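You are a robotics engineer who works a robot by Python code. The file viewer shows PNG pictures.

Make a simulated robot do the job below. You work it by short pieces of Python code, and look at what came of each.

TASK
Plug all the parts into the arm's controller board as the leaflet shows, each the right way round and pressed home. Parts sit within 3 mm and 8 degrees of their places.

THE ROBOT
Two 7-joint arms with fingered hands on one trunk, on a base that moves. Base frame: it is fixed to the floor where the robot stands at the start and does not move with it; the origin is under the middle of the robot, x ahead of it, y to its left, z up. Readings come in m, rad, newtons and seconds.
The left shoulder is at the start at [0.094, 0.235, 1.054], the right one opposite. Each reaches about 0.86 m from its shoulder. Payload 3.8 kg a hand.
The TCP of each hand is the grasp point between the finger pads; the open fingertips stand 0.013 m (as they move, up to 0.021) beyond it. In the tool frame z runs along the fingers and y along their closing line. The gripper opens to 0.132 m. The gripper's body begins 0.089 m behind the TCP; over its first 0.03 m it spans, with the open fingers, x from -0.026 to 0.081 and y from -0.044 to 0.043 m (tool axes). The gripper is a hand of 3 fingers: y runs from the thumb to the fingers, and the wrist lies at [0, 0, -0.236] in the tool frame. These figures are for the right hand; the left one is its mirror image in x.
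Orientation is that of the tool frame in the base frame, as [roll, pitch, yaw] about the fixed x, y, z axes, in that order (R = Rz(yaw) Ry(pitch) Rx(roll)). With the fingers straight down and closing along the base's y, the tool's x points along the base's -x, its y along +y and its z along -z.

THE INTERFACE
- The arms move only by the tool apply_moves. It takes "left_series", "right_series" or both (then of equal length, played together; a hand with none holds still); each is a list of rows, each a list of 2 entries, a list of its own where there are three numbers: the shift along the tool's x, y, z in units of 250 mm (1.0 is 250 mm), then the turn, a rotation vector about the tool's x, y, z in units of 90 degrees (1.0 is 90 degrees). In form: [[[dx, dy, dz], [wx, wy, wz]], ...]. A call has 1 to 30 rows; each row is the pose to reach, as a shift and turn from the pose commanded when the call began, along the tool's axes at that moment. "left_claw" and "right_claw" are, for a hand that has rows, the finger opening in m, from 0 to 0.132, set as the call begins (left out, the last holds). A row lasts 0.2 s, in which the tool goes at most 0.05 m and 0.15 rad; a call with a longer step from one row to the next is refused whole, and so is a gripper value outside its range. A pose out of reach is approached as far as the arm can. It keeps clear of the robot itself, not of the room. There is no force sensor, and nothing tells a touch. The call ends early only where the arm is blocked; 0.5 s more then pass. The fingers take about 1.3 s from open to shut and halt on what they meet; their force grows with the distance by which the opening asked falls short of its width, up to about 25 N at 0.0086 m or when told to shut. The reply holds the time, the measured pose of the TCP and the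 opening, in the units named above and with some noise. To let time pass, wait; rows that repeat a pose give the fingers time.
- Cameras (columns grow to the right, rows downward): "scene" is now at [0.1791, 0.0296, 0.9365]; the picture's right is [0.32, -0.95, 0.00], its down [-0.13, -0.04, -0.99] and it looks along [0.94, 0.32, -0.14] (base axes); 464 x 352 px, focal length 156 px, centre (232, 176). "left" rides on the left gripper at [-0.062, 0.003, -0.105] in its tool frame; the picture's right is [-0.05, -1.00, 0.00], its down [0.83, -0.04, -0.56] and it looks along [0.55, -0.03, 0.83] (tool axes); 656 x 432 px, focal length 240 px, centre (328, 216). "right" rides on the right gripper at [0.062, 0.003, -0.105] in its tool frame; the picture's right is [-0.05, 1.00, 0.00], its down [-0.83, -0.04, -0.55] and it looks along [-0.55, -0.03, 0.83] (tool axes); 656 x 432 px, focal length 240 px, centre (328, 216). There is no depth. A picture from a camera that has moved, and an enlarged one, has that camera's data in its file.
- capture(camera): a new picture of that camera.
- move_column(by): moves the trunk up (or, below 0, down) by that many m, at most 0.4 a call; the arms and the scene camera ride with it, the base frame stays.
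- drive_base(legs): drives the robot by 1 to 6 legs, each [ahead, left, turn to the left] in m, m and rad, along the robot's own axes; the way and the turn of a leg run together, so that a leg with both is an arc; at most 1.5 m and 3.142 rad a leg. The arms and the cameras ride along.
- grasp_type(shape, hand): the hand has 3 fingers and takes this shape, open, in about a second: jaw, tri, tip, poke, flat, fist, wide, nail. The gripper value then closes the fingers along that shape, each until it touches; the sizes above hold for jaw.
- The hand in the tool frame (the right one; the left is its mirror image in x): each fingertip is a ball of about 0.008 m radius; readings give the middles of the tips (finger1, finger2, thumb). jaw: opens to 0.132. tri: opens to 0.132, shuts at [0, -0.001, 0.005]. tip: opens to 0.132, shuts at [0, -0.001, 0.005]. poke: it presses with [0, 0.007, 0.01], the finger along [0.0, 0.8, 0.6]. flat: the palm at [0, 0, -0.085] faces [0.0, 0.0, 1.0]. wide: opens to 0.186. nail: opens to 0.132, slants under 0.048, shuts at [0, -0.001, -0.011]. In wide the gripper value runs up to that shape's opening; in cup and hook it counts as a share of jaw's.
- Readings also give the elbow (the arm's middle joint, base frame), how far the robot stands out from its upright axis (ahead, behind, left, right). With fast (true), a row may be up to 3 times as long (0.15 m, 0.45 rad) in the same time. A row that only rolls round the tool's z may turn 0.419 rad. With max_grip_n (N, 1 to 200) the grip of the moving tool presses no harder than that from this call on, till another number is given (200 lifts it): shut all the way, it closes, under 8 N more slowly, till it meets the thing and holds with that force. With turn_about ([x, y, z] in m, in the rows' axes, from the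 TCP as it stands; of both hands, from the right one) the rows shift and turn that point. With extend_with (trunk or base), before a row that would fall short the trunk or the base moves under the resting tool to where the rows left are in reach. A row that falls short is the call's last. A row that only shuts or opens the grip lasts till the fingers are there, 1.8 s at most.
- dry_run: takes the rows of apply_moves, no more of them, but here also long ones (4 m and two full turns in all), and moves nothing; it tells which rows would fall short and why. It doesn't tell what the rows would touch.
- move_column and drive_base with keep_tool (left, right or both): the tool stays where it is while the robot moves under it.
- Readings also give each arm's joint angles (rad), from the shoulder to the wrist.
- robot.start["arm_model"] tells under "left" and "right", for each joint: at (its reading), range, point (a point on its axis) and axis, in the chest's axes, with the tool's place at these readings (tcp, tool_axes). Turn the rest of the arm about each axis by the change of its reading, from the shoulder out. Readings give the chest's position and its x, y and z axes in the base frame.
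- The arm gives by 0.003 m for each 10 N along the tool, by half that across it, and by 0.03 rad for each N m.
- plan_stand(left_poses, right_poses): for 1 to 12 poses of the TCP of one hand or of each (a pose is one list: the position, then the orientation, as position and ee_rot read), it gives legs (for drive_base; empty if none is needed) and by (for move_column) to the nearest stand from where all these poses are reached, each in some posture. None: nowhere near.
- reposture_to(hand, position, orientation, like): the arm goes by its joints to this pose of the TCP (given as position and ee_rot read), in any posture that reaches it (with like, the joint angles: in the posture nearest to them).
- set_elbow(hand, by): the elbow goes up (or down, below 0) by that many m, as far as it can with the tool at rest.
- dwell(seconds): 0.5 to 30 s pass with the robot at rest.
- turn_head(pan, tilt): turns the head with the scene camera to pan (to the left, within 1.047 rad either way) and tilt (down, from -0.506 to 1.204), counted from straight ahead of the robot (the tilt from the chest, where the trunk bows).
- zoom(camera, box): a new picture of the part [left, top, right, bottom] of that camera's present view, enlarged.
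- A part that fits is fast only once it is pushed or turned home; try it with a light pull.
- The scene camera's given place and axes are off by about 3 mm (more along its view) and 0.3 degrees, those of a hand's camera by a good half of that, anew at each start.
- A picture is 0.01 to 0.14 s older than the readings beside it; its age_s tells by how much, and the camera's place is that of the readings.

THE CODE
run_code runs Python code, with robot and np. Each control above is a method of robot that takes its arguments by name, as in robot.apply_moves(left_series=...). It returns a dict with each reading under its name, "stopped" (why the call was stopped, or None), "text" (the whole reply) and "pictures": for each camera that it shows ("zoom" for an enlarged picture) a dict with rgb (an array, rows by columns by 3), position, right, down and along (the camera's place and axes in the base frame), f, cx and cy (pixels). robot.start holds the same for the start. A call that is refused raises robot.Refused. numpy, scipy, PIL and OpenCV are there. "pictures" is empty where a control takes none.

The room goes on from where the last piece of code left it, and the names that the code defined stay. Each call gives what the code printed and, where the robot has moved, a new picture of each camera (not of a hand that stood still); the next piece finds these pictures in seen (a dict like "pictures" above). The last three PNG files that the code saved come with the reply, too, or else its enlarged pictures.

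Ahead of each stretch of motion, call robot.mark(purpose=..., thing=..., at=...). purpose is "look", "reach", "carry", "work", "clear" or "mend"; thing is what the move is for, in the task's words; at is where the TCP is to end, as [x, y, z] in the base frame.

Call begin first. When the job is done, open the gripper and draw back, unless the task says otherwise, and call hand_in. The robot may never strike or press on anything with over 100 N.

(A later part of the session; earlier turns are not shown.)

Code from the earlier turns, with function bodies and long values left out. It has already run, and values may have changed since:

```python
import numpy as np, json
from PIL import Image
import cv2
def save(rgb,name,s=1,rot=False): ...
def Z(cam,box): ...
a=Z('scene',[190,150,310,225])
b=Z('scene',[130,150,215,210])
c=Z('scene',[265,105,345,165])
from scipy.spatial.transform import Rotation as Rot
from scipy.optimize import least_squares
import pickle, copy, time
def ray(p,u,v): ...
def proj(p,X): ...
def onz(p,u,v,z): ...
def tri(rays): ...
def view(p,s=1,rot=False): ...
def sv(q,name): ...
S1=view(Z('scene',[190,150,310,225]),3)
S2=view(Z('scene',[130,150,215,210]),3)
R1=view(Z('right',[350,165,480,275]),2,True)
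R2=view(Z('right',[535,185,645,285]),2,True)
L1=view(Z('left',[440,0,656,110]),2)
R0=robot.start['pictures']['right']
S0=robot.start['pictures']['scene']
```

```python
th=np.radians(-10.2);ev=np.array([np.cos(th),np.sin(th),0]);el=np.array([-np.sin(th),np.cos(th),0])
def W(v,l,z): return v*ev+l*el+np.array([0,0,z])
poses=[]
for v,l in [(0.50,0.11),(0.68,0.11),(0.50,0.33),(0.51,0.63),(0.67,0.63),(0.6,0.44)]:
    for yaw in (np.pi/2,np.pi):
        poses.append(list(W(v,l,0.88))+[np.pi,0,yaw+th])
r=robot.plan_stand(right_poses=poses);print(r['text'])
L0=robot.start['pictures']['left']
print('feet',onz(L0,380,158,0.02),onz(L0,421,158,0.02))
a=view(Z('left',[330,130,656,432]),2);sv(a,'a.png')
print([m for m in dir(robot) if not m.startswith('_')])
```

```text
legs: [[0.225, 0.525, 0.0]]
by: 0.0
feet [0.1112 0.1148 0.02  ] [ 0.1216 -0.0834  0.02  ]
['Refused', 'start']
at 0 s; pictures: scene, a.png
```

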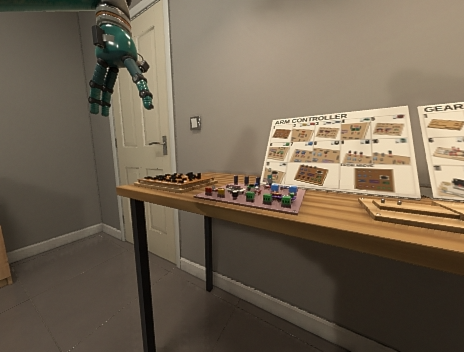

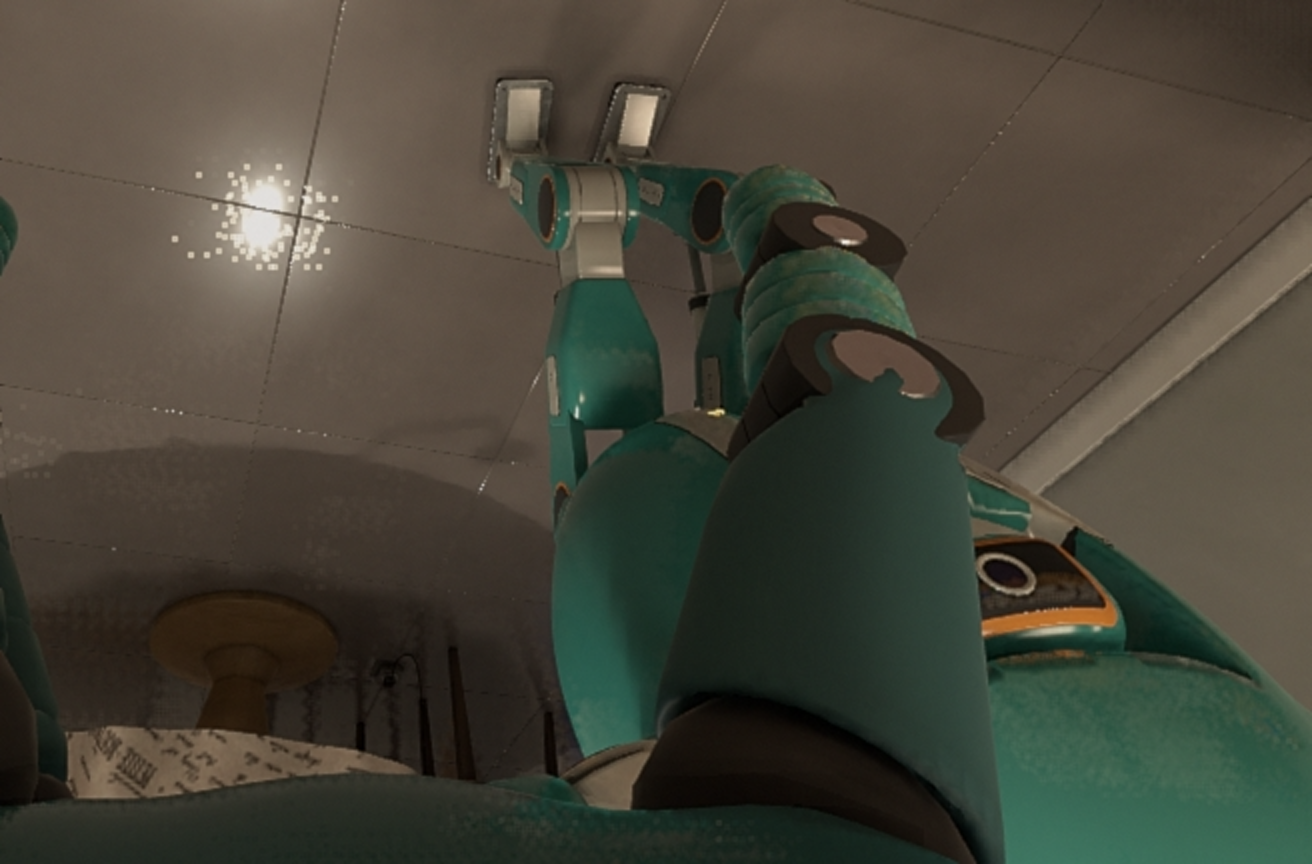

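```python
AM=robot.start['arm_model']
def fk(hand,q,chest,axes):
    m=AM[hand];R=np.eye(3);t=np.zeros(3);pts=[]
    for i in range(7):
        a=np.array(m['axis'][i]);a=a/np.linalg.norm(a);p=np.array(m['point'][i])
        pts.append(R@p+t)
        Ri=Rot.from_rotvec(a*(q[i]-m['at'][i])).as_matrix()
        t=R@(p-Ri@p)+t;R=R@Ri
    A=np.array(axes).T
    P=A@(R@np.array(m['tcp'])+t)+chest
    Rt=A@R@np.array(m['tool_axes']).T
    return P,Rt,np.array([A@x+chest for x in pts])
st=robot.start
for h in('left','right'):
    P,Rt,pts=fk(h,st[h+'_joint angles'],np.array(st['chest position']),st['chest axes']);print(P,Rt,pts)
def Rdown(yaw): return Rot.from_euler('xyz',[np.pi,0,yaw]).as_matrix()
def ik(hand,P,R,chest,axes,q0,w=0.02):
    rg=np.array(AM[hand]['range']);mid=rg.mean(1);half=(rg[:,1]-rg[:,0])/2
    def f(q):
        p,r,_=fk(hand,q,chest,axes)
        return np.r_[(p-P)*10,Rot.from_matrix(r@R.T).as_rotvec()*3,w*((q-mid)/half)**3,w*0.3*(q-q0)]
    s=least_squares(f,np.clip(q0,rg[:,0]+1e-3,rg[:,1]-1e-3),bounds=(rg[:,0],rg[:,1]))
    return s.x,np.linalg.norm(s.fun[:6])
ch=np.array(st['chest position']);ax=st['chest axes'];q0=np.array(st['right_joint angles'])
for (v0,l0) in [(0.17,0.50)]:
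  for v,l in [(0.50,0.11),(0.68,0.11),(0.50,0.33),(0.68,0.33),(0.51,0.63),(0.67,0.63),(0.6,0.44)]:
    for z in (0.87,0.95):
        q,e=ik('right',np.array([v-v0,l-l0,z]),Rdown(np.pi),ch,ax,q0)
        print(v,l,z,q.round(2),round(e,4),fk('right',q,ch,ax)[2][3])
```

```text
[0.4486 0.3847 1.0412] [[-1.     -0.0016 -0.002 ]
 [-0.0015  1.      0.    ]
 [ 0.002   0.     -1.    ]] [[0.065  0.1732 1.0399]
 [0.0945 0.2339 1.0541]
 [0.1249 0.323  1.0763]
 [0.219  0.5195 1.1421]
 [0.3016 0.4933 1.1916]
 [0.4491 0.3847 1.2775]
 [0.449  0.3847 1.2225]]
[ 0.3662 -0.0722  1.1516] [[-1.      0.003  -0.0013]
 [ 0.003   1.     -0.0006]
 [ 0.0013 -0.0006 -1.    ]] [[ 0.065  -0.1746  1.0399]
 [ 0.092  -0.2325  1.0659]
 [ 0.1663 -0.2704  1.1151]
 [ 0.3426 -0.3333  1.2444]
 [ 0.3658 -0.2551  1.3019]
 [ 0.3665 -0.072   1.388 ]
 [ 0.3664 -0.072   1.3329]]
0.5 0.11 0.87 [ 1.76  2.17 -1.27  2.38  1.85 -1.36 -0.94] 0.0003 [ 0.0773 -0.5399  1.162 ]
0.5 0.11 0.95 [ 1.83  2.18 -1.05  2.28  2.04 -1.6  -0.96] 0.0002 [ 0.0711 -0.5381  1.1658]
0.68 0.11 0.87 [ 1.91  1.64 -1.35  1.74  1.77 -1.51 -1.03] 0.0001 [ 0.2397 -0.5172  1.1195]
0.68 0.11 0.95 [ 2.11  1.64 -1.37  1.66  1.84 -1.69 -1.05] 0.0001 [ 0.2399 -0.5108  1.1428]
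0.5 0.33 0.87 [ 2.05  1.38 -1.27  2.51  1.8  -1.48  0.02] 0.0004 [ 0.3082 -0.4675  1.1269]
0.5 0.33 0.95 [ 2.22  1.41 -1.16  2.42  2.06 -1.61 -0.03] 0.0003 [ 0.2955 -0.466   1.1619]
0.68 0.33 0.87 [ 2.1   1.19 -1.43  1.84  1.76 -1.5  -0.47] 0.0 [ 0.3502 -0.4222  1.1222]
0.68 0.33 0.95 [ 2.26  1.21 -1.41  1.77  1.89 -1.63 -0.5 ] 0.0001 [ 0.3423 -0.4161  1.1601]
0.51 0.63 0.87 [ 2.31  0.37 -1.38  1.76  1.78 -1.47  0.31] 0.0001 [ 0.4018 -0.1615  1.1308]
0.51 0.63 0.95 [ 2.43  0.41 -1.28  1.69  1.92 -1.57  0.26] 0.0001 [ 0.3893 -0.1647  1.1753]
0.67 0.63 0.87 [ 2.27  0.33 -1.43  1.19  1.77 -1.53 -0.23] 0.0001 [ 0.4033 -0.1529  1.1124]
0.67 0.63 0.95 [ 2.4   0.34 -1.38  1.1   1.87 -1.64 -0.28] 0.0001 [ 0.3911 -0.1469  1.1565]
0.6 0.44 0.87 [ 2.18  0.96 -1.42  2.02  1.77 -1.47 -0.05] 0.0 [ 0.3863 -0.3548  1.13  ]
0.6 0.44 0.95 [ 2.32  0.99 -1.35  1.95  1.94 -1.59 -0.1 ] 0.0001 [ 0.3739 -0.3533  1.1712]
at 0 s; pictures: none, as the robot has not moved
```

```python
tgt=W(0.14,0.52,0);d=tgt[:2]-np.array([-0.0024,-0.0035])
V=np.array([[np.sin(th)/th,-(1-np.cos(th))/th],[(1-np.cos(th))/th,np.sin(th)/th]])
leg=np.linalg.solve(V,d);print(tgt,leg)
robot.mark(purpose='reach',thing='the parts and the controller board',at=[float(x) for x in W(0.507,0.45,1.151)])
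r=robot.drive_base(legs=[[float(leg[0]),float(leg[1]),float(th)]]);print(r['text'])
robot.mark(purpose='look',thing='the parts and the controller board',at=r['right_position'])
r=robot.turn_head(pan=-0.35,tilt=0.3);print(r['text'])
```

```text
[0.2299 0.487  0.    ] [0.188  0.5099]
time_s: 5.3
left_position: [0.7376, 0.7938, 1.0409]
left_ee_rot: [-3.141, 0.0, 2.974]
left_opening: 0.132
left_shape: jaw
left_fingertips: [[-0.0121, 0.0744, 0.0046], [0.0122, 0.074, 0.0055], [0.0, -0.0748, 0.004]]
left_joint angles: [1.953, 1.695, -0.878, 1.74, -1.225, 2.011, -0.932]
left_elbow: [0.5338, 0.9668, 1.1403]
right_position: [0.5773, 0.358, 1.1522]
right_ee_rot: [3.139, -0.002, 2.971]
right_opening: 0.1318
right_shape: jaw
right_fingertips: [[0.0121, 0.0741, 0.0049], [-0.0127, 0.0743, 0.0052], [-0.0004, -0.0753, 0.0043]]
right_joint angles: [2.574, 0.963, -1.033, 1.707, 2.255, -2.011, 0.0]
right_elbow: [0.5137, 0.1027, 1.2461]
trunk travel left (down, up): [-0.35, 0.132]
robot x, y, heading: [0.2306, 0.4904, -0.166]
stands out: [0.536, 0.28, 0.587, 0.403]
chest position: [0.2769, 0.4825, 1.0485]
chest axes: [[0.8614, -0.1475, -0.486], [0.1687, 0.9857, 0.0], [0.4791, -0.082, 0.8739]]
head pan, tilt: [0.325, 0.136]
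time_s: 6.8
left_position: [0.7374, 0.7939, 1.041]
left_ee_rot: [-3.141, 0.0, 2.974]
left_opening: 0.132
left_shape: jaw
left_fingertips: [[-0.0121, 0.0744, 0.0046], [0.0122, 0.074, 0.0055], [0.0, -0.0748, 0.004]]
left_joint angles: [1.953, 1.695, -0.878, 1.74, -1.225, 2.011, -0.932]
left_elbow: [0.5353, 0.9669, 1.1423]
right_position: [0.5772, 0.3581, 1.1523]
right_ee_rot: [3.139, 0.0, 2.971]
right_opening: 0.1318
right_shape: jaw
right_fingertips: [[0.0121, 0.0741, 0.0049], [-0.0127, 0.0743, 0.0052], [-0.0004, -0.0753, 0.0043]]
right_joint angles: [2.574, 0.963, -1.033, 1.707, 2.255, -2.011, 0.0]
right_elbow: [0.5137, 0.1027, 1.2461]
trunk travel left (down, up): [-0.35, 0.132]
robot x, y, heading: [0.2306, 0.4905, -0.166]
stands out: [0.535, 0.28, 0.587, 0.403]
chest position: [0.2768, 0.4825, 1.0485]
chest axes: [[0.8615, -0.1475, -0.4859], [0.1687, 0.9857, 0.0], [0.4789, -0.082, 0.874]]
head pan, tilt: [-0.351, 0.298]
at 7 s; pictures: scene, right, left
```

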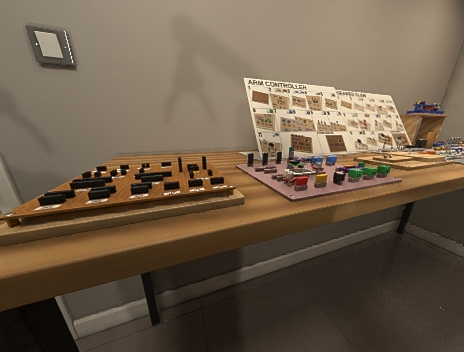

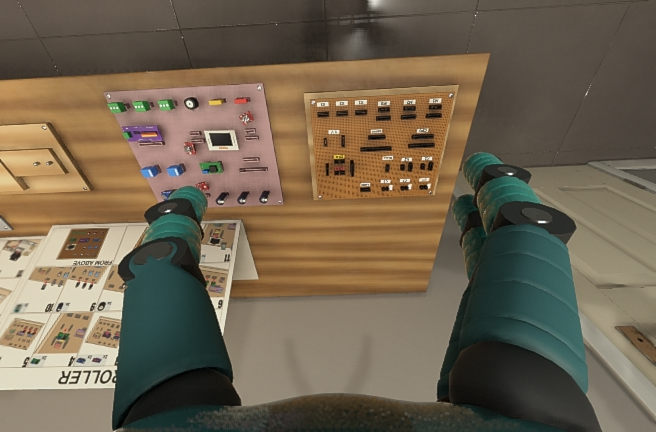

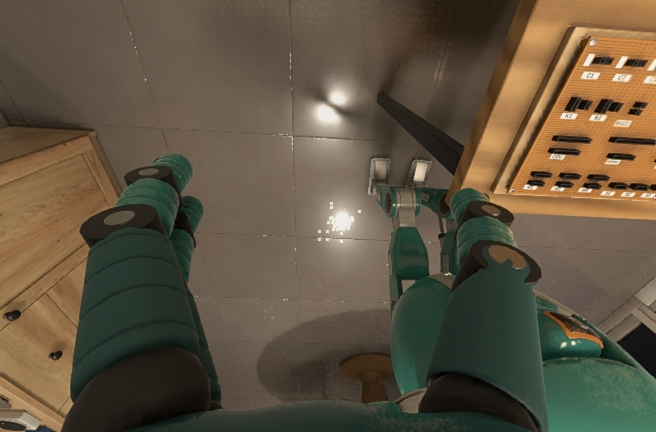

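```python
SZ={'scene':(464,352),'left':(656,432),'right':(656,432)}
POSES={}
def mosaic(cam,box,k=6):
    Wd,H=SZ[cam];tw,thh=Wd/k,H/k
    x0,y0,x1,y1=box
    nx=max(1,int(np.ceil((x1-x0)/tw-1e-6)));ny=max(1,int(np.ceil((y1-y0)/thh-1e-6)))
    x0=min(max(0,x0-(nx*tw-(x1-x0))/2),Wd-nx*tw);y0=min(max(0,y0-(ny*thh-(y1-y0))/2),H-ny*thh)
    big=np.zeros((ny*H,nx*Wd,3),np.uint8);ps=[]
    for j in range(ny):
        for i in range(nx):
            p=Z(cam,[x0+i*tw,y0+j*thh,min(Wd,x0+(i+1)*tw),min(H,y0+(j+1)*thh)])
            big[j*H:(j+1)*H,i*Wd:(i+1)*Wd]=p['rgb'];ps.append((p,i,j))
    q={kk:np.mean([p[kk] for p,_,_ in ps],0) for kk in('position','right','down','along','f')}
    cxs=[p['cx']+i*Wd for p,i,j in ps];cys=[p['cy']+j*H for p,i,j in ps]
    q['cx']=float(np.mean(cxs));q['cy']=float(np.mean(cys));q['rgb']=big;q['cam']=cam
    q['spread']=(np.ptp(cxs),np.ptp(cys),np.std([p['position'] for p,_,_ in ps],0),np.std([p['along'] for p,_,_ in ps],0))
    return q
def crop(p,box,s=1):
    x0,y0,x1,y1=[int(round(b)) for b in box];H,Wd=p['rgb'].shape[:2]
    x0=max(0,x0);y0=max(0,y0);x1=min(Wd,x1);y1=min(H,y1)
    q=dict(p);q['rgb']=p['rgb'][y0:y1,x0:x1];q['cx']=p['cx']-x0;q['cy']=p['cy']-y0
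    return view(q,s)
t0=time.time()
MB=view(mosaic('right',[300,80,465,210]),1,True);print(MB['spread'],MB['f'],time.time()-t0)
MT=view(mosaic('right',[100,78,290,212]),1,True);print(MT['spread'])
ML=mosaic('left',[490,20,656,210]);print(ML['spread'])
sv(MB,'a.png');sv(MT,'b.png');sv(ML,'c.png')
```

```text
(np.float64(0.20000000000004547), np.float64(0.0), array([0., 0., 0.]), array([0., 0., 0.])) 1443.0 2.1692564487457275
(np.float64(0.1999999999998181), np.float64(0.0), array([0., 0., 0.]), array([0., 0., 0.]))
(np.float64(0.6000000000000227), np.float64(0.599999999999909), array([0., 0., 0.]), array([0., 0., 0.]))
at 7 s; pictures: a.png, b.png, c.png
```

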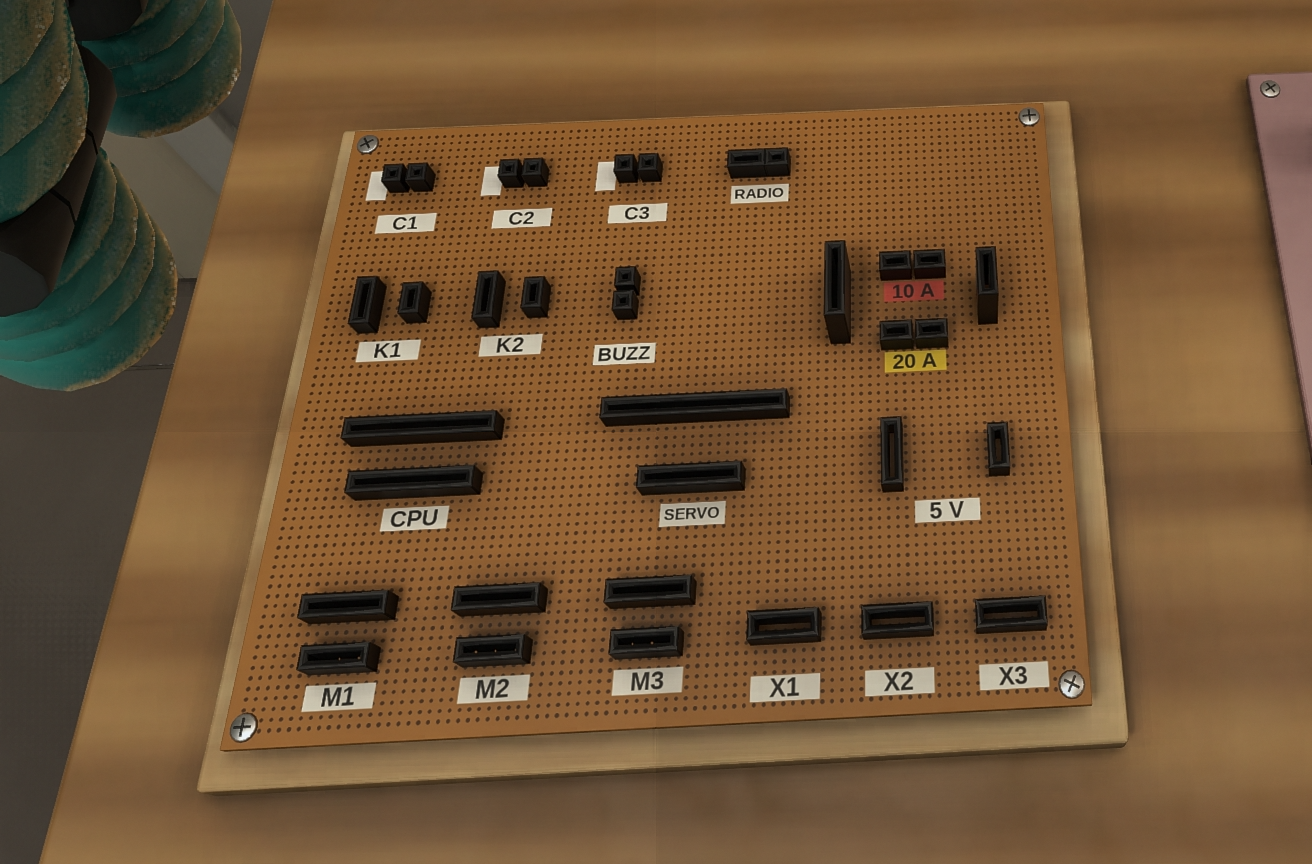

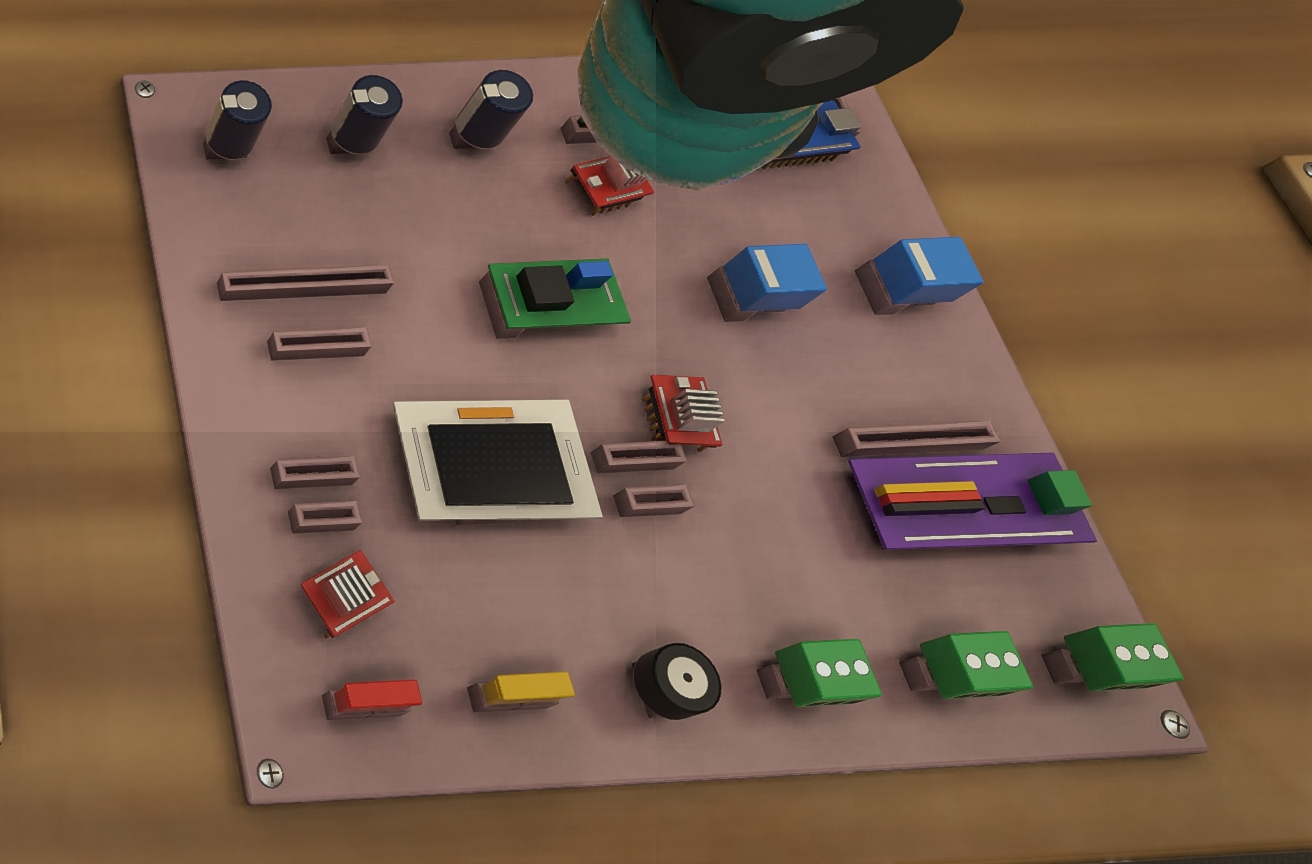

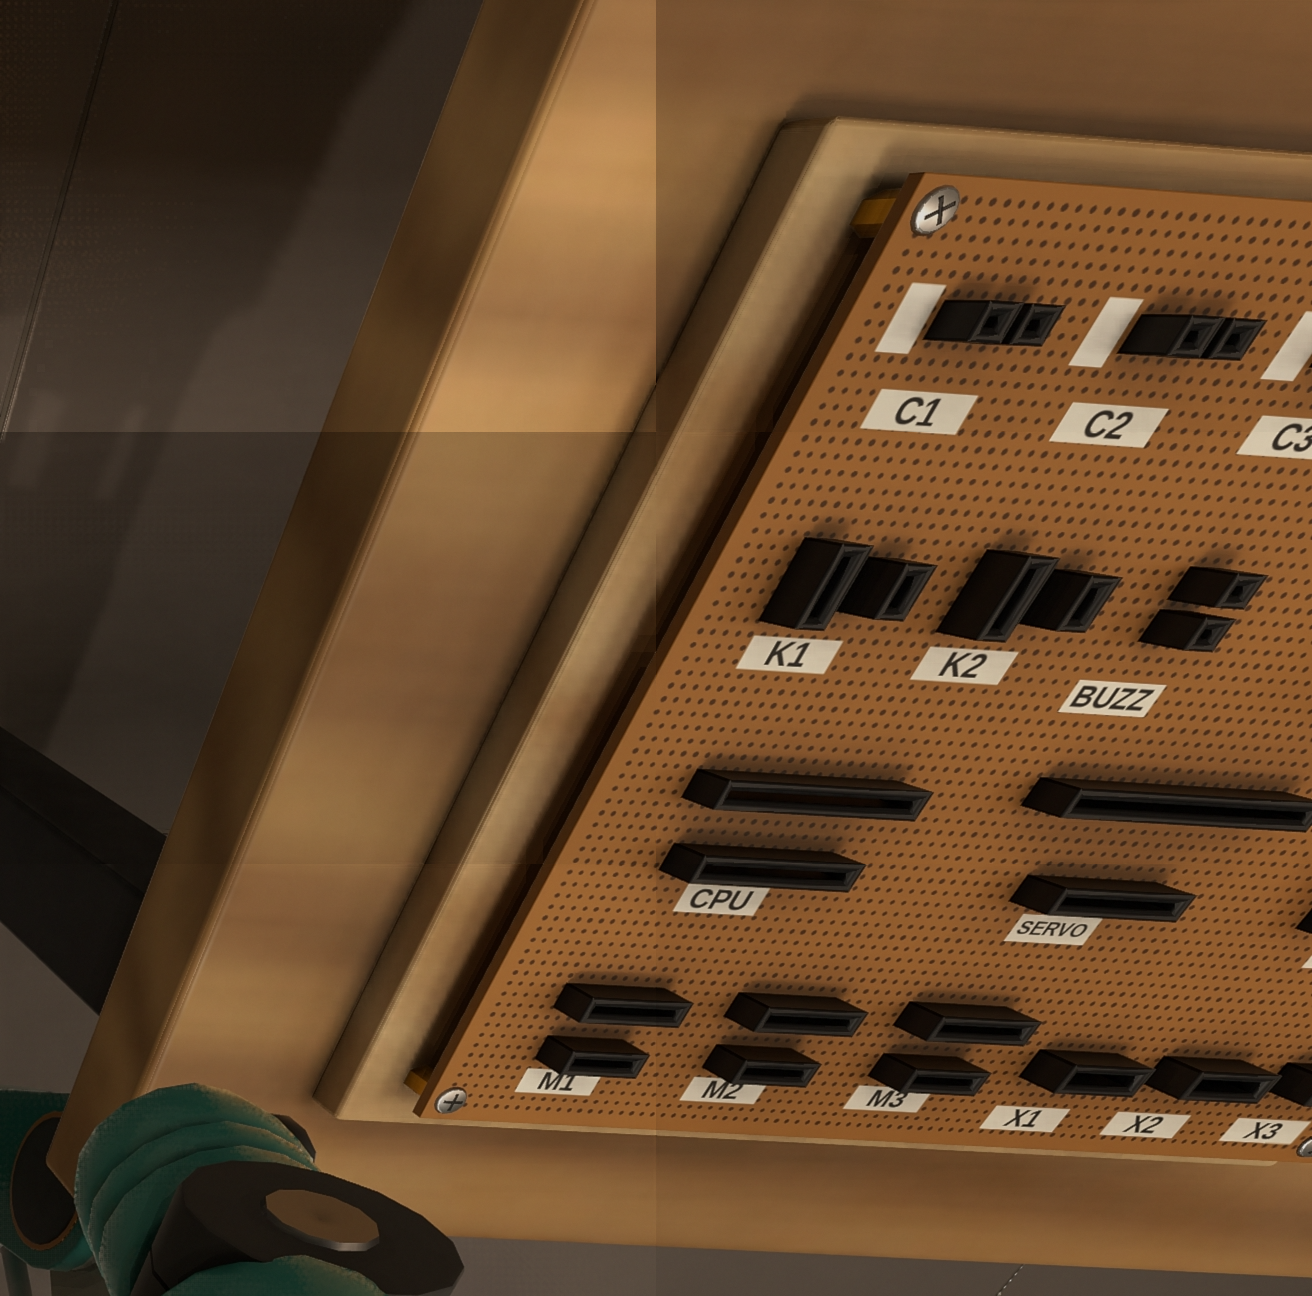

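```python
SB=mosaic('scene',[0,140,232,240]);print(SB['spread'],SB['rgb'].shape)
SB2=mosaic('scene',[100,145,250,203]);
ST=mosaic('scene',[232,140,386,200]);print(ST['rgb'].shape)
sv(view(crop(SB,[0,60,1392,640]),1),'a.png');sv(view(SB2,2),'b.png');sv(view(ST,2),'c.png')
SBc=view(crop(SB,[0,60,1392,640]),1);SB2v=view(SB2,2);STv=view(ST,2)
for p in (MB,ML,SB): print({k:v for k,v in p.items() if k not in('rgb','spread')})
```

```text
(np.float64(0.599999999999909), np.float64(0.10000000000002274), array([0., 0., 0.]), array([0., 0., 0.])) (704, 1392, 3)
(704, 928, 3)
{'position': array([0.5192, 0.3733, 1.2577]), 'right': array([-0.2209, -0.9753, -0.0021]), 'down': array([-0.8111,  0.1849, -0.5549]), 'along': array([ 0.5416, -0.1209, -0.8319]), 'f': np.float64(1443.0), 'cx': 983.0, 'cy': 6.0, 'cam': 'right'}
{'position': array([0.7992, 0.7873, 1.1448]), 'right': array([-0.115 , -0.9934, -0.0003]), 'down': array([-0.8265,  0.0955,  0.5547]), 'along': array([-0.551,  0.064, -0.832]), 'f': np.float64(1442.55), 'cx': -655.7, 'cy': 1253.8166666666666, 'cam': 'left'}
{'position': array([0.4015, 0.4281, 0.9214]), 'right': array([-0.4965, -0.868 ,  0.    ]), 'down': array([-0.2554,  0.1461, -0.9557]), 'along': array([ 0.8296, -0.4745, -0.2942]), 'f': np.float64(935.3000000000001), 'cx': 1391.4666666666665, 'cy': 268.01666666666665, 'cam': 'scene'}
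at 7 s; pictures: a.png, b.png, c.png
```

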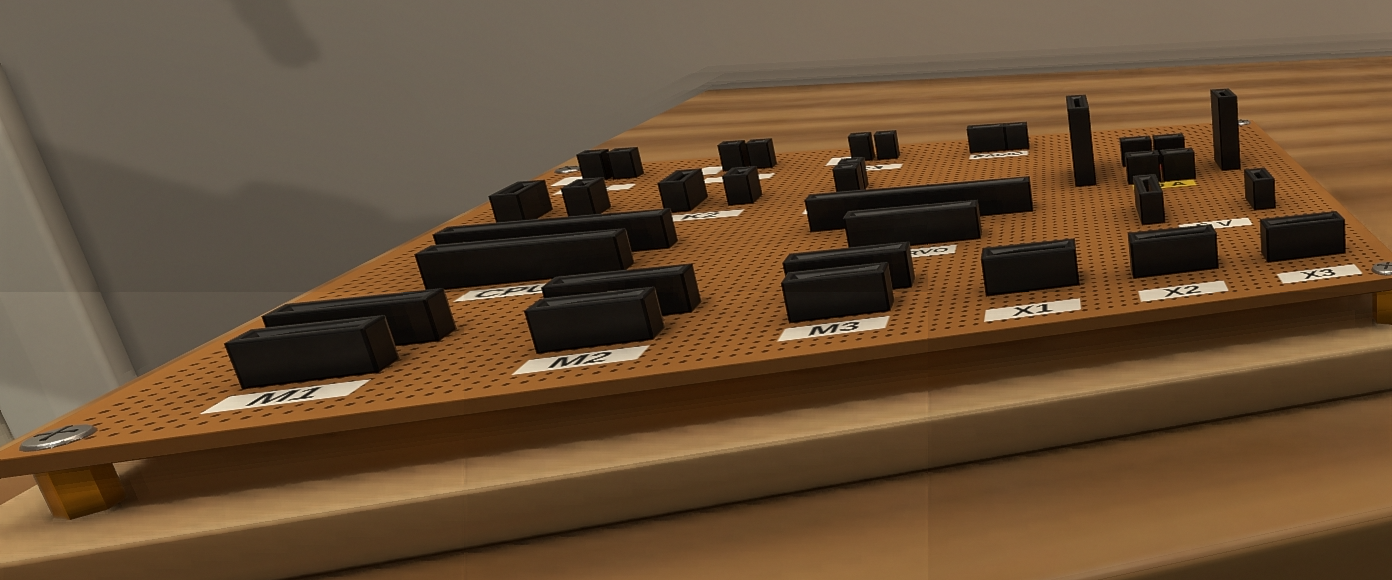

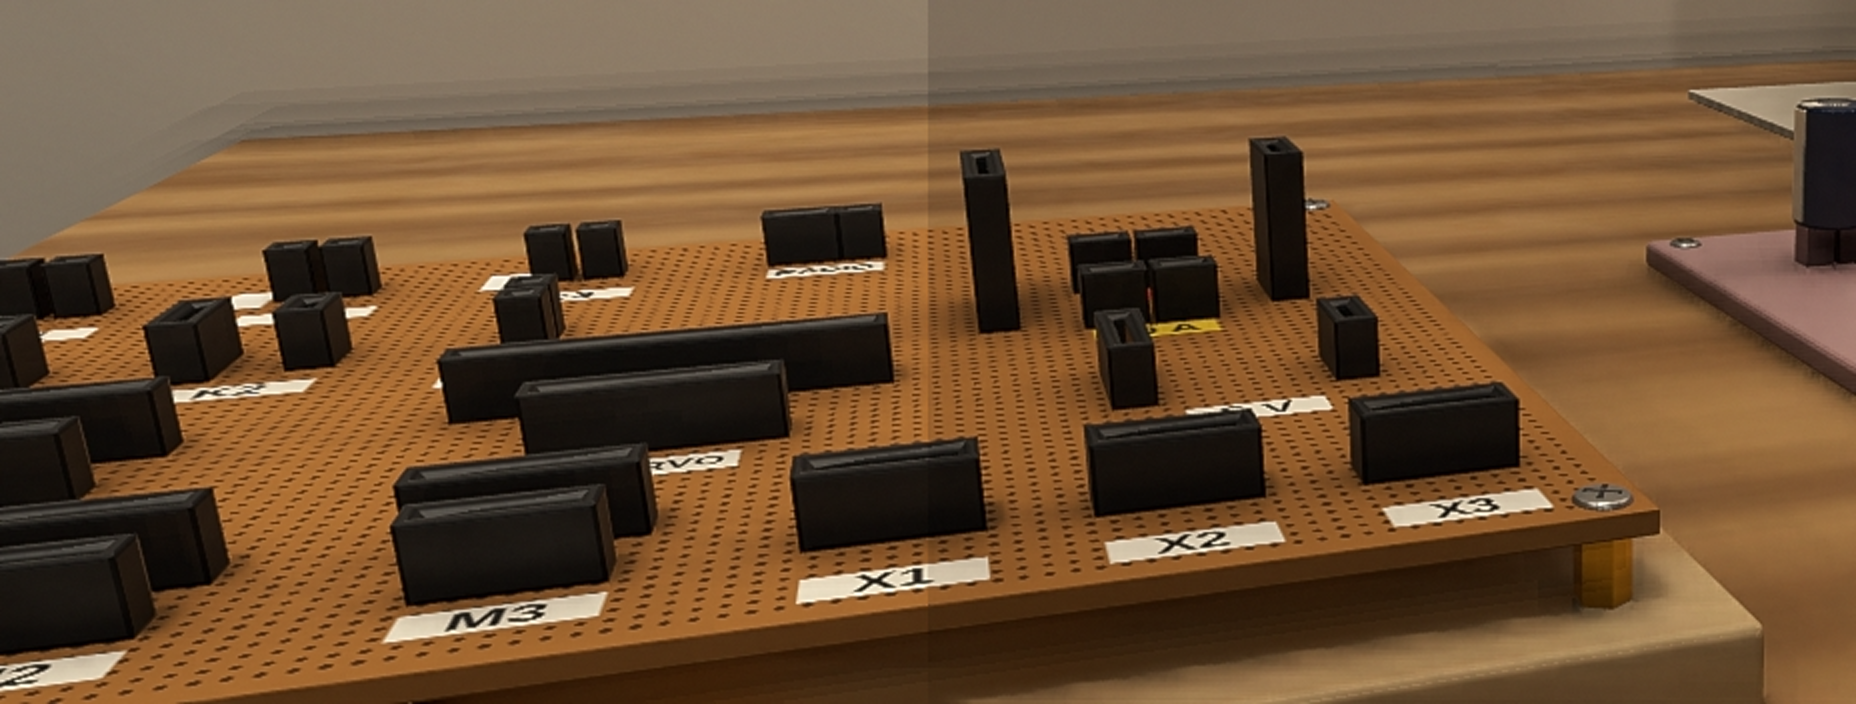

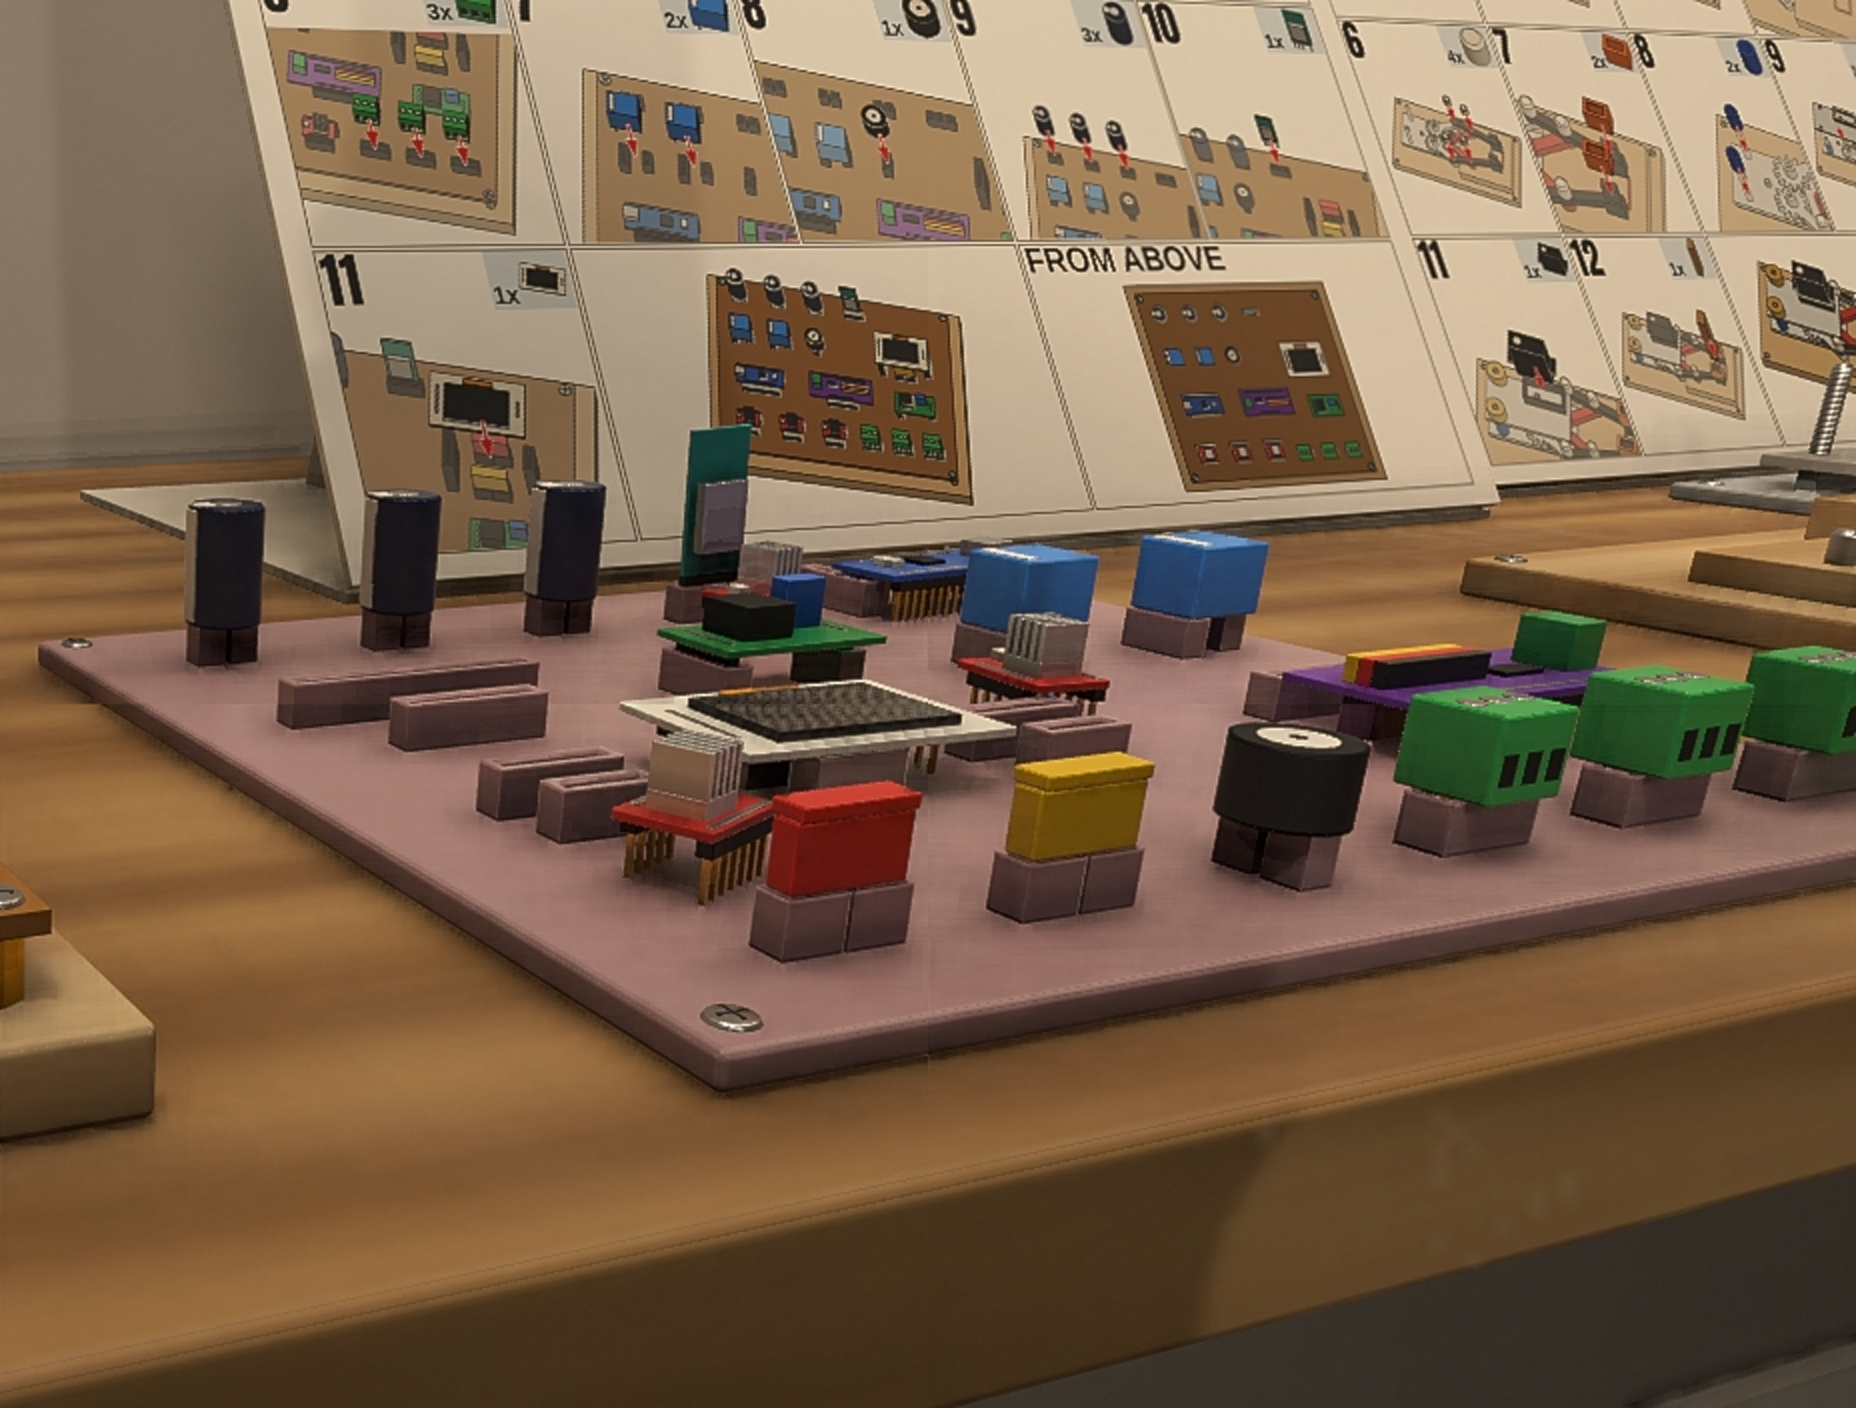

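```python
F0={'scene':156.0,'left':240.5,'right':240.5}
def mosaic(cam,box,k=6):
    Wd,H=SZ[cam];tw,thh=Wd/k,H/k
    x0,y0,x1,y1=box;x0=max(0,x0);y0=max(0,y0);x1=min(Wd,x1);y1=min(H,y1)
    ov=2
    nx=max(1,int(np.ceil((x1-x0-ov)/(tw-ov)-1e-6)));ny=max(1,int(np.ceil((y1-y0-ov)/(thh-ov)-1e-6)))
    xs=np.linspace(x0,x1-tw,nx) if nx>1 else [(x0+x1-tw)/2]
    ys=np.linspace(y0,y1-thh,ny) if ny>1 else [(y0+y1-thh)/2]
    xs=np.clip(xs,0,Wd-tw);ys=np.clip(ys,0,H-thh)
    f=F0[cam]*k;cx=(Wd/2-xs[0])*k;cy=(H/2-ys[0])*k
    OW=int((xs[-1]+tw-xs[0])*k);OH=int((ys[-1]+thh-ys[0])*k)
    acc=np.zeros((OH,OW,3),np.float32);ws=np.zeros((OH,OW),np.float32)
    wx=np.minimum(np.arange(Wd)+1,Wd-np.arange(Wd));wy=np.minimum(np.arange(H)+1,H-np.arange(H))
    w0=(np.minimum(wy,60)[:,None]*np.minimum(wx,60)[None,:]).astype(np.float32)
    for y in ys:
        for x in xs:
            p=Z(cam,[x,y,min(Wd,x+tw),min(H,y+thh)]);s=f/p['f']
            M=np.array([[s,0,cx-0.5+s*(0.5-p['cx'])],[0,s,cy-0.5+s*(0.5-p['cy'])]])
            im=cv2.warpAffine(p['rgb'].astype(np.float32),M,(OW,OH),flags=cv2.INTER_CUBIC,borderMode=cv2.BORDER_REPLICATE)
            w=cv2.warpAffine(w0,M,(OW,OH))
            acc+=im*w[...,None];ws+=w
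    q={kk:np.array(p[kk]) for kk in('position','right','down','along')}
    q.update(f=f,cx=cx,cy=cy,cam=cam,rgb=np.clip(acc/np.maximum(ws,1e-6)[...,None],0,255).astype(np.uint8))
    return q
scr={'FL':(243,727),'FR':(1071,684),'BR':(1029,117),'BL':(367,144)}
print(tri([ray(MB,*scr['FL']),ray(ML,451,1101)]),tri([ray(MB,*scr['BL']),ray(ML,938,209)]))
print(tri([ray(MB,*scr['FL']),ray(SBc,58,435)]),tri([ray(MB,*scr['FR']),ray(SB2v,1602,494)]),tri([ray(MB,*scr['BR']),ray(SB2v,1316,204)]))
for k,v in scr.items(): print(k,onz(MB,*v,0.845))
def holes(p,lo,hi):
    g=p['rgb'][...,0].astype(np.float32);bg=cv2.medianBlur(p['rgb'][...,0].copy(),21).astype(np.float32)
    d=(bg-cv2.GaussianBlur(g,(0,0),0.8))/np.maximum(bg,1)
    m=((d>0.2)&(bg>90)).astype(np.uint8);n,lab,stt,cen=cv2.connectedComponentsWithStats(m)
    out=[]
    for i in range(1,n):
        if lo<=stt[i,4]<=hi and max(stt[i,2],stt[i,3])<3*np.sqrt(stt[i,4])+1:
            x,y,w,h=stt[i,:4];x0=max(x-1,0);y0=max(y-1,0)
            ww=np.clip(d[y0:y+h+1,x0:x+w+1]-0.08,0,None);yy,xx=np.mgrid[y0:y0+ww.shape[0],x0:x0+ww.shape[1]]
            out.append([(ww*xx).sum()/ww.sum()+.5,(ww*yy).sum()/ww.sum()+.5])
    return np.array(out)
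hb=holes(MB,3,30);print(len(hb))
P=np.array([onz(MB,*h,0.8445) for h in hb])
sc={k:onz(MB,*v,0.845) for k,v in scr.items()}
c0=np.mean(list(sc.values()),0);eu=(sc['FR']-sc['FL']+sc['BR']-sc['BL']);eu/=np.linalg.norm(eu);evv=np.cross([0,0,1],eu)
print(c0,np.degrees(np.arctan2(evv[1],evv[0])))
U=np.c_[(P-c0)@eu,(P-c0)@evv]*1000
for k in sc: print(k,(sc[k]-c0)@eu*1000,(sc[k]-c0)@evv*1000)
for a in (0,1):
    ps=np.linspace(2.3,3.2,2000);v=[abs(np.exp(2j*np.pi*U[:,a]/p_).mean()) for p_ in ps];print(ps[np.argmax(v)],max(v))
```

```text
(array([0.6127, 0.5489, 0.8445]), [0.0005682386197564694, 0.000568238619756571]) (array([0.7799, 0.5195, 0.845 ]), [3.669824026780052e-05, 3.669824026750802e-05])
(array([0.6127, 0.5455, 0.8465]), [0.002833784953964741, 0.0028337849539645933]) (array([0.5727, 0.3353, 0.8477]), [0.0033363919663702613, 0.0033363919663702292]) (array([0.7394, 0.305 , 0.847 ]), [0.0038623387473183542, 0.0038623387473184423])
FL [0.6122 0.549  0.845 ]
FR [0.5747 0.338  0.845 ]
BR [0.742  0.3083 0.845 ]
BL [0.7798 0.5195 0.845 ]
4499
[0.6772 0.4287 0.845 ] -10.11204472832347
FL -106.99820944337236 -85.12199649608598
FR 107.27090904507494 -84.9376294607927
BR 107.13526242062011 84.93762946079272
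BL -107.40796202232255 85.121996496086
2.5458229114557276 0.952665780189766
2.544472236118059 0.9721940688627827
at 7 s; pictures: none, as the robot has not moved
```

```python
# board frame B in mm
class G: pass
G.o=c0.copy();G.o[2]=0.8453;G.yaw=np.arctan2(eu[1],eu[0])
def RB(): return Rot.from_euler('z',G.yaw).as_matrix()
def w2b(P): return (np.asarray(P)-G.o)@RB()*1000
def b2w(P): return np.asarray(P)@RB().T/1000+G.o
def toB(p):
    q=dict(p);q['position']=w2b(p['position'])
    R=np.array([p['right'],p['down'],p['along']]).T;u_,_,v_=np.linalg.svd(R);R=RB().T@u_@v_
    q['right'],q['down'],q['along']=R.T;return q
def camR(p): return np.array([p['right'],p['down'],p['along']]).T
def adj(p,x):
    q=dict(p);R=Rot.from_rotvec(x[3:6]/1000).as_matrix()@camR(p);q['position']=p['position']+x[:3]
    q['right'],q['down'],q['along']=R.T;return q
def onw(p,uv,w):
    uv=np.atleast_2d(np.asarray(uv,float));d=p['along']+np.outer((uv[:,0]-p['cx'])/p['f'],p['right'])+np.outer((uv[:,1]-p['cy'])/p['f'],p['down'])
    return p['position']+d*((w-p['position'][2])/d[:,2])[:,None]
def ortho(p,w,box,s=10,gam=1.0,gain=1.0):
    u0,v0,u1,v1=box;uu=u0+(np.arange(int((u1-u0)*s))+.5)/s;vv=v1-(np.arange(int((v1-v0)*s))+.5)/s
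    UU,VV=np.meshgrid(uu,vv);X=np.stack([UU,VV,np.full_like(UU,w)],-1);px=proj(p,X).astype(np.float32)-.5
    px[((X-p['position'])@p['along'])<=0]=-10
    im=cv2.remap(p['rgb'],px[...,0],px[...,1],cv2.INTER_CUBIC)
    if gam!=1 or gain!=1: im=np.clip(255*gain*(im/255.)**gam,0,255).astype(np.uint8)
    return im
pB=toB(MB);U=onw(pB,hb,0)[:,:2]
ph=[np.angle(np.exp(2j*np.pi*U[:,a]/2.54).mean())/2/np.pi*2.54 for a in (0,1)];print(ph)
G.ph=np.array(ph)
def fitholes(p,h,iters=4,prior=(1.5,4),verbose=True):
    x=np.zeros(6)
    for it in range(iters):
        q=adj(p,x);U=onw(q,h,0)[:,:2];Gd=np.round((U-G.ph)/2.54)*2.54+G.ph
        ok=(np.abs(U-Gd).max(1)<[0.9,0.6,0.4,0.3,0.3,0.3][it])&(np.abs(U[:,0])<110)&(np.abs(U[:,1])<88)
        X=np.c_[Gd[ok],np.zeros(ok.sum())]
        s=least_squares(lambda x:np.r_[(proj(adj(p,x),X)-h[ok]).ravel(),x[:3]/prior[0],x[3:]/prior[1]],x,loss='soft_l1',f_scale=0.5);x=s.x
    res=s.fun[:-6]
    if verbose: print('holes',ok.sum(),'of',len(h),'rms px %.2f'%res.std(),'adj',x.round(2))
    return adj(p,x),x
pB,x=fitholes(pB,hb)
for k,v in scr.items(): print(k,onw(pB,v,0.8))
Image.fromarray(ortho(pB,0,(-115,-95,115,95),6)).save('a.png')
pL=toB(ML);Image.fromarray(ortho(pL,0,(-115,-95,115,95),6)).save('b.png')
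pS=toB(SB);Image.fromarray(ortho(pS,0,(-115,-95,115,95),6)).save('c.png')
```

```text
[np.float64(-1.012162383606678), np.float64(0.1309035400109186)]
holes 4396 of 4499 rms px 0.11 adj [-1.35 -0.06  0.3  -0.21 -2.64 -1.65]
FL [[-106.5606  -85.1581    0.8   ]]
FR [[107.0612 -85.2441   0.8   ]]
BR [[107.2026  84.3039   0.8   ]]
BL [[-106.6737   84.5242    0.8   ]]
at 7 s; pictures: a.png, b.png, c.png
```

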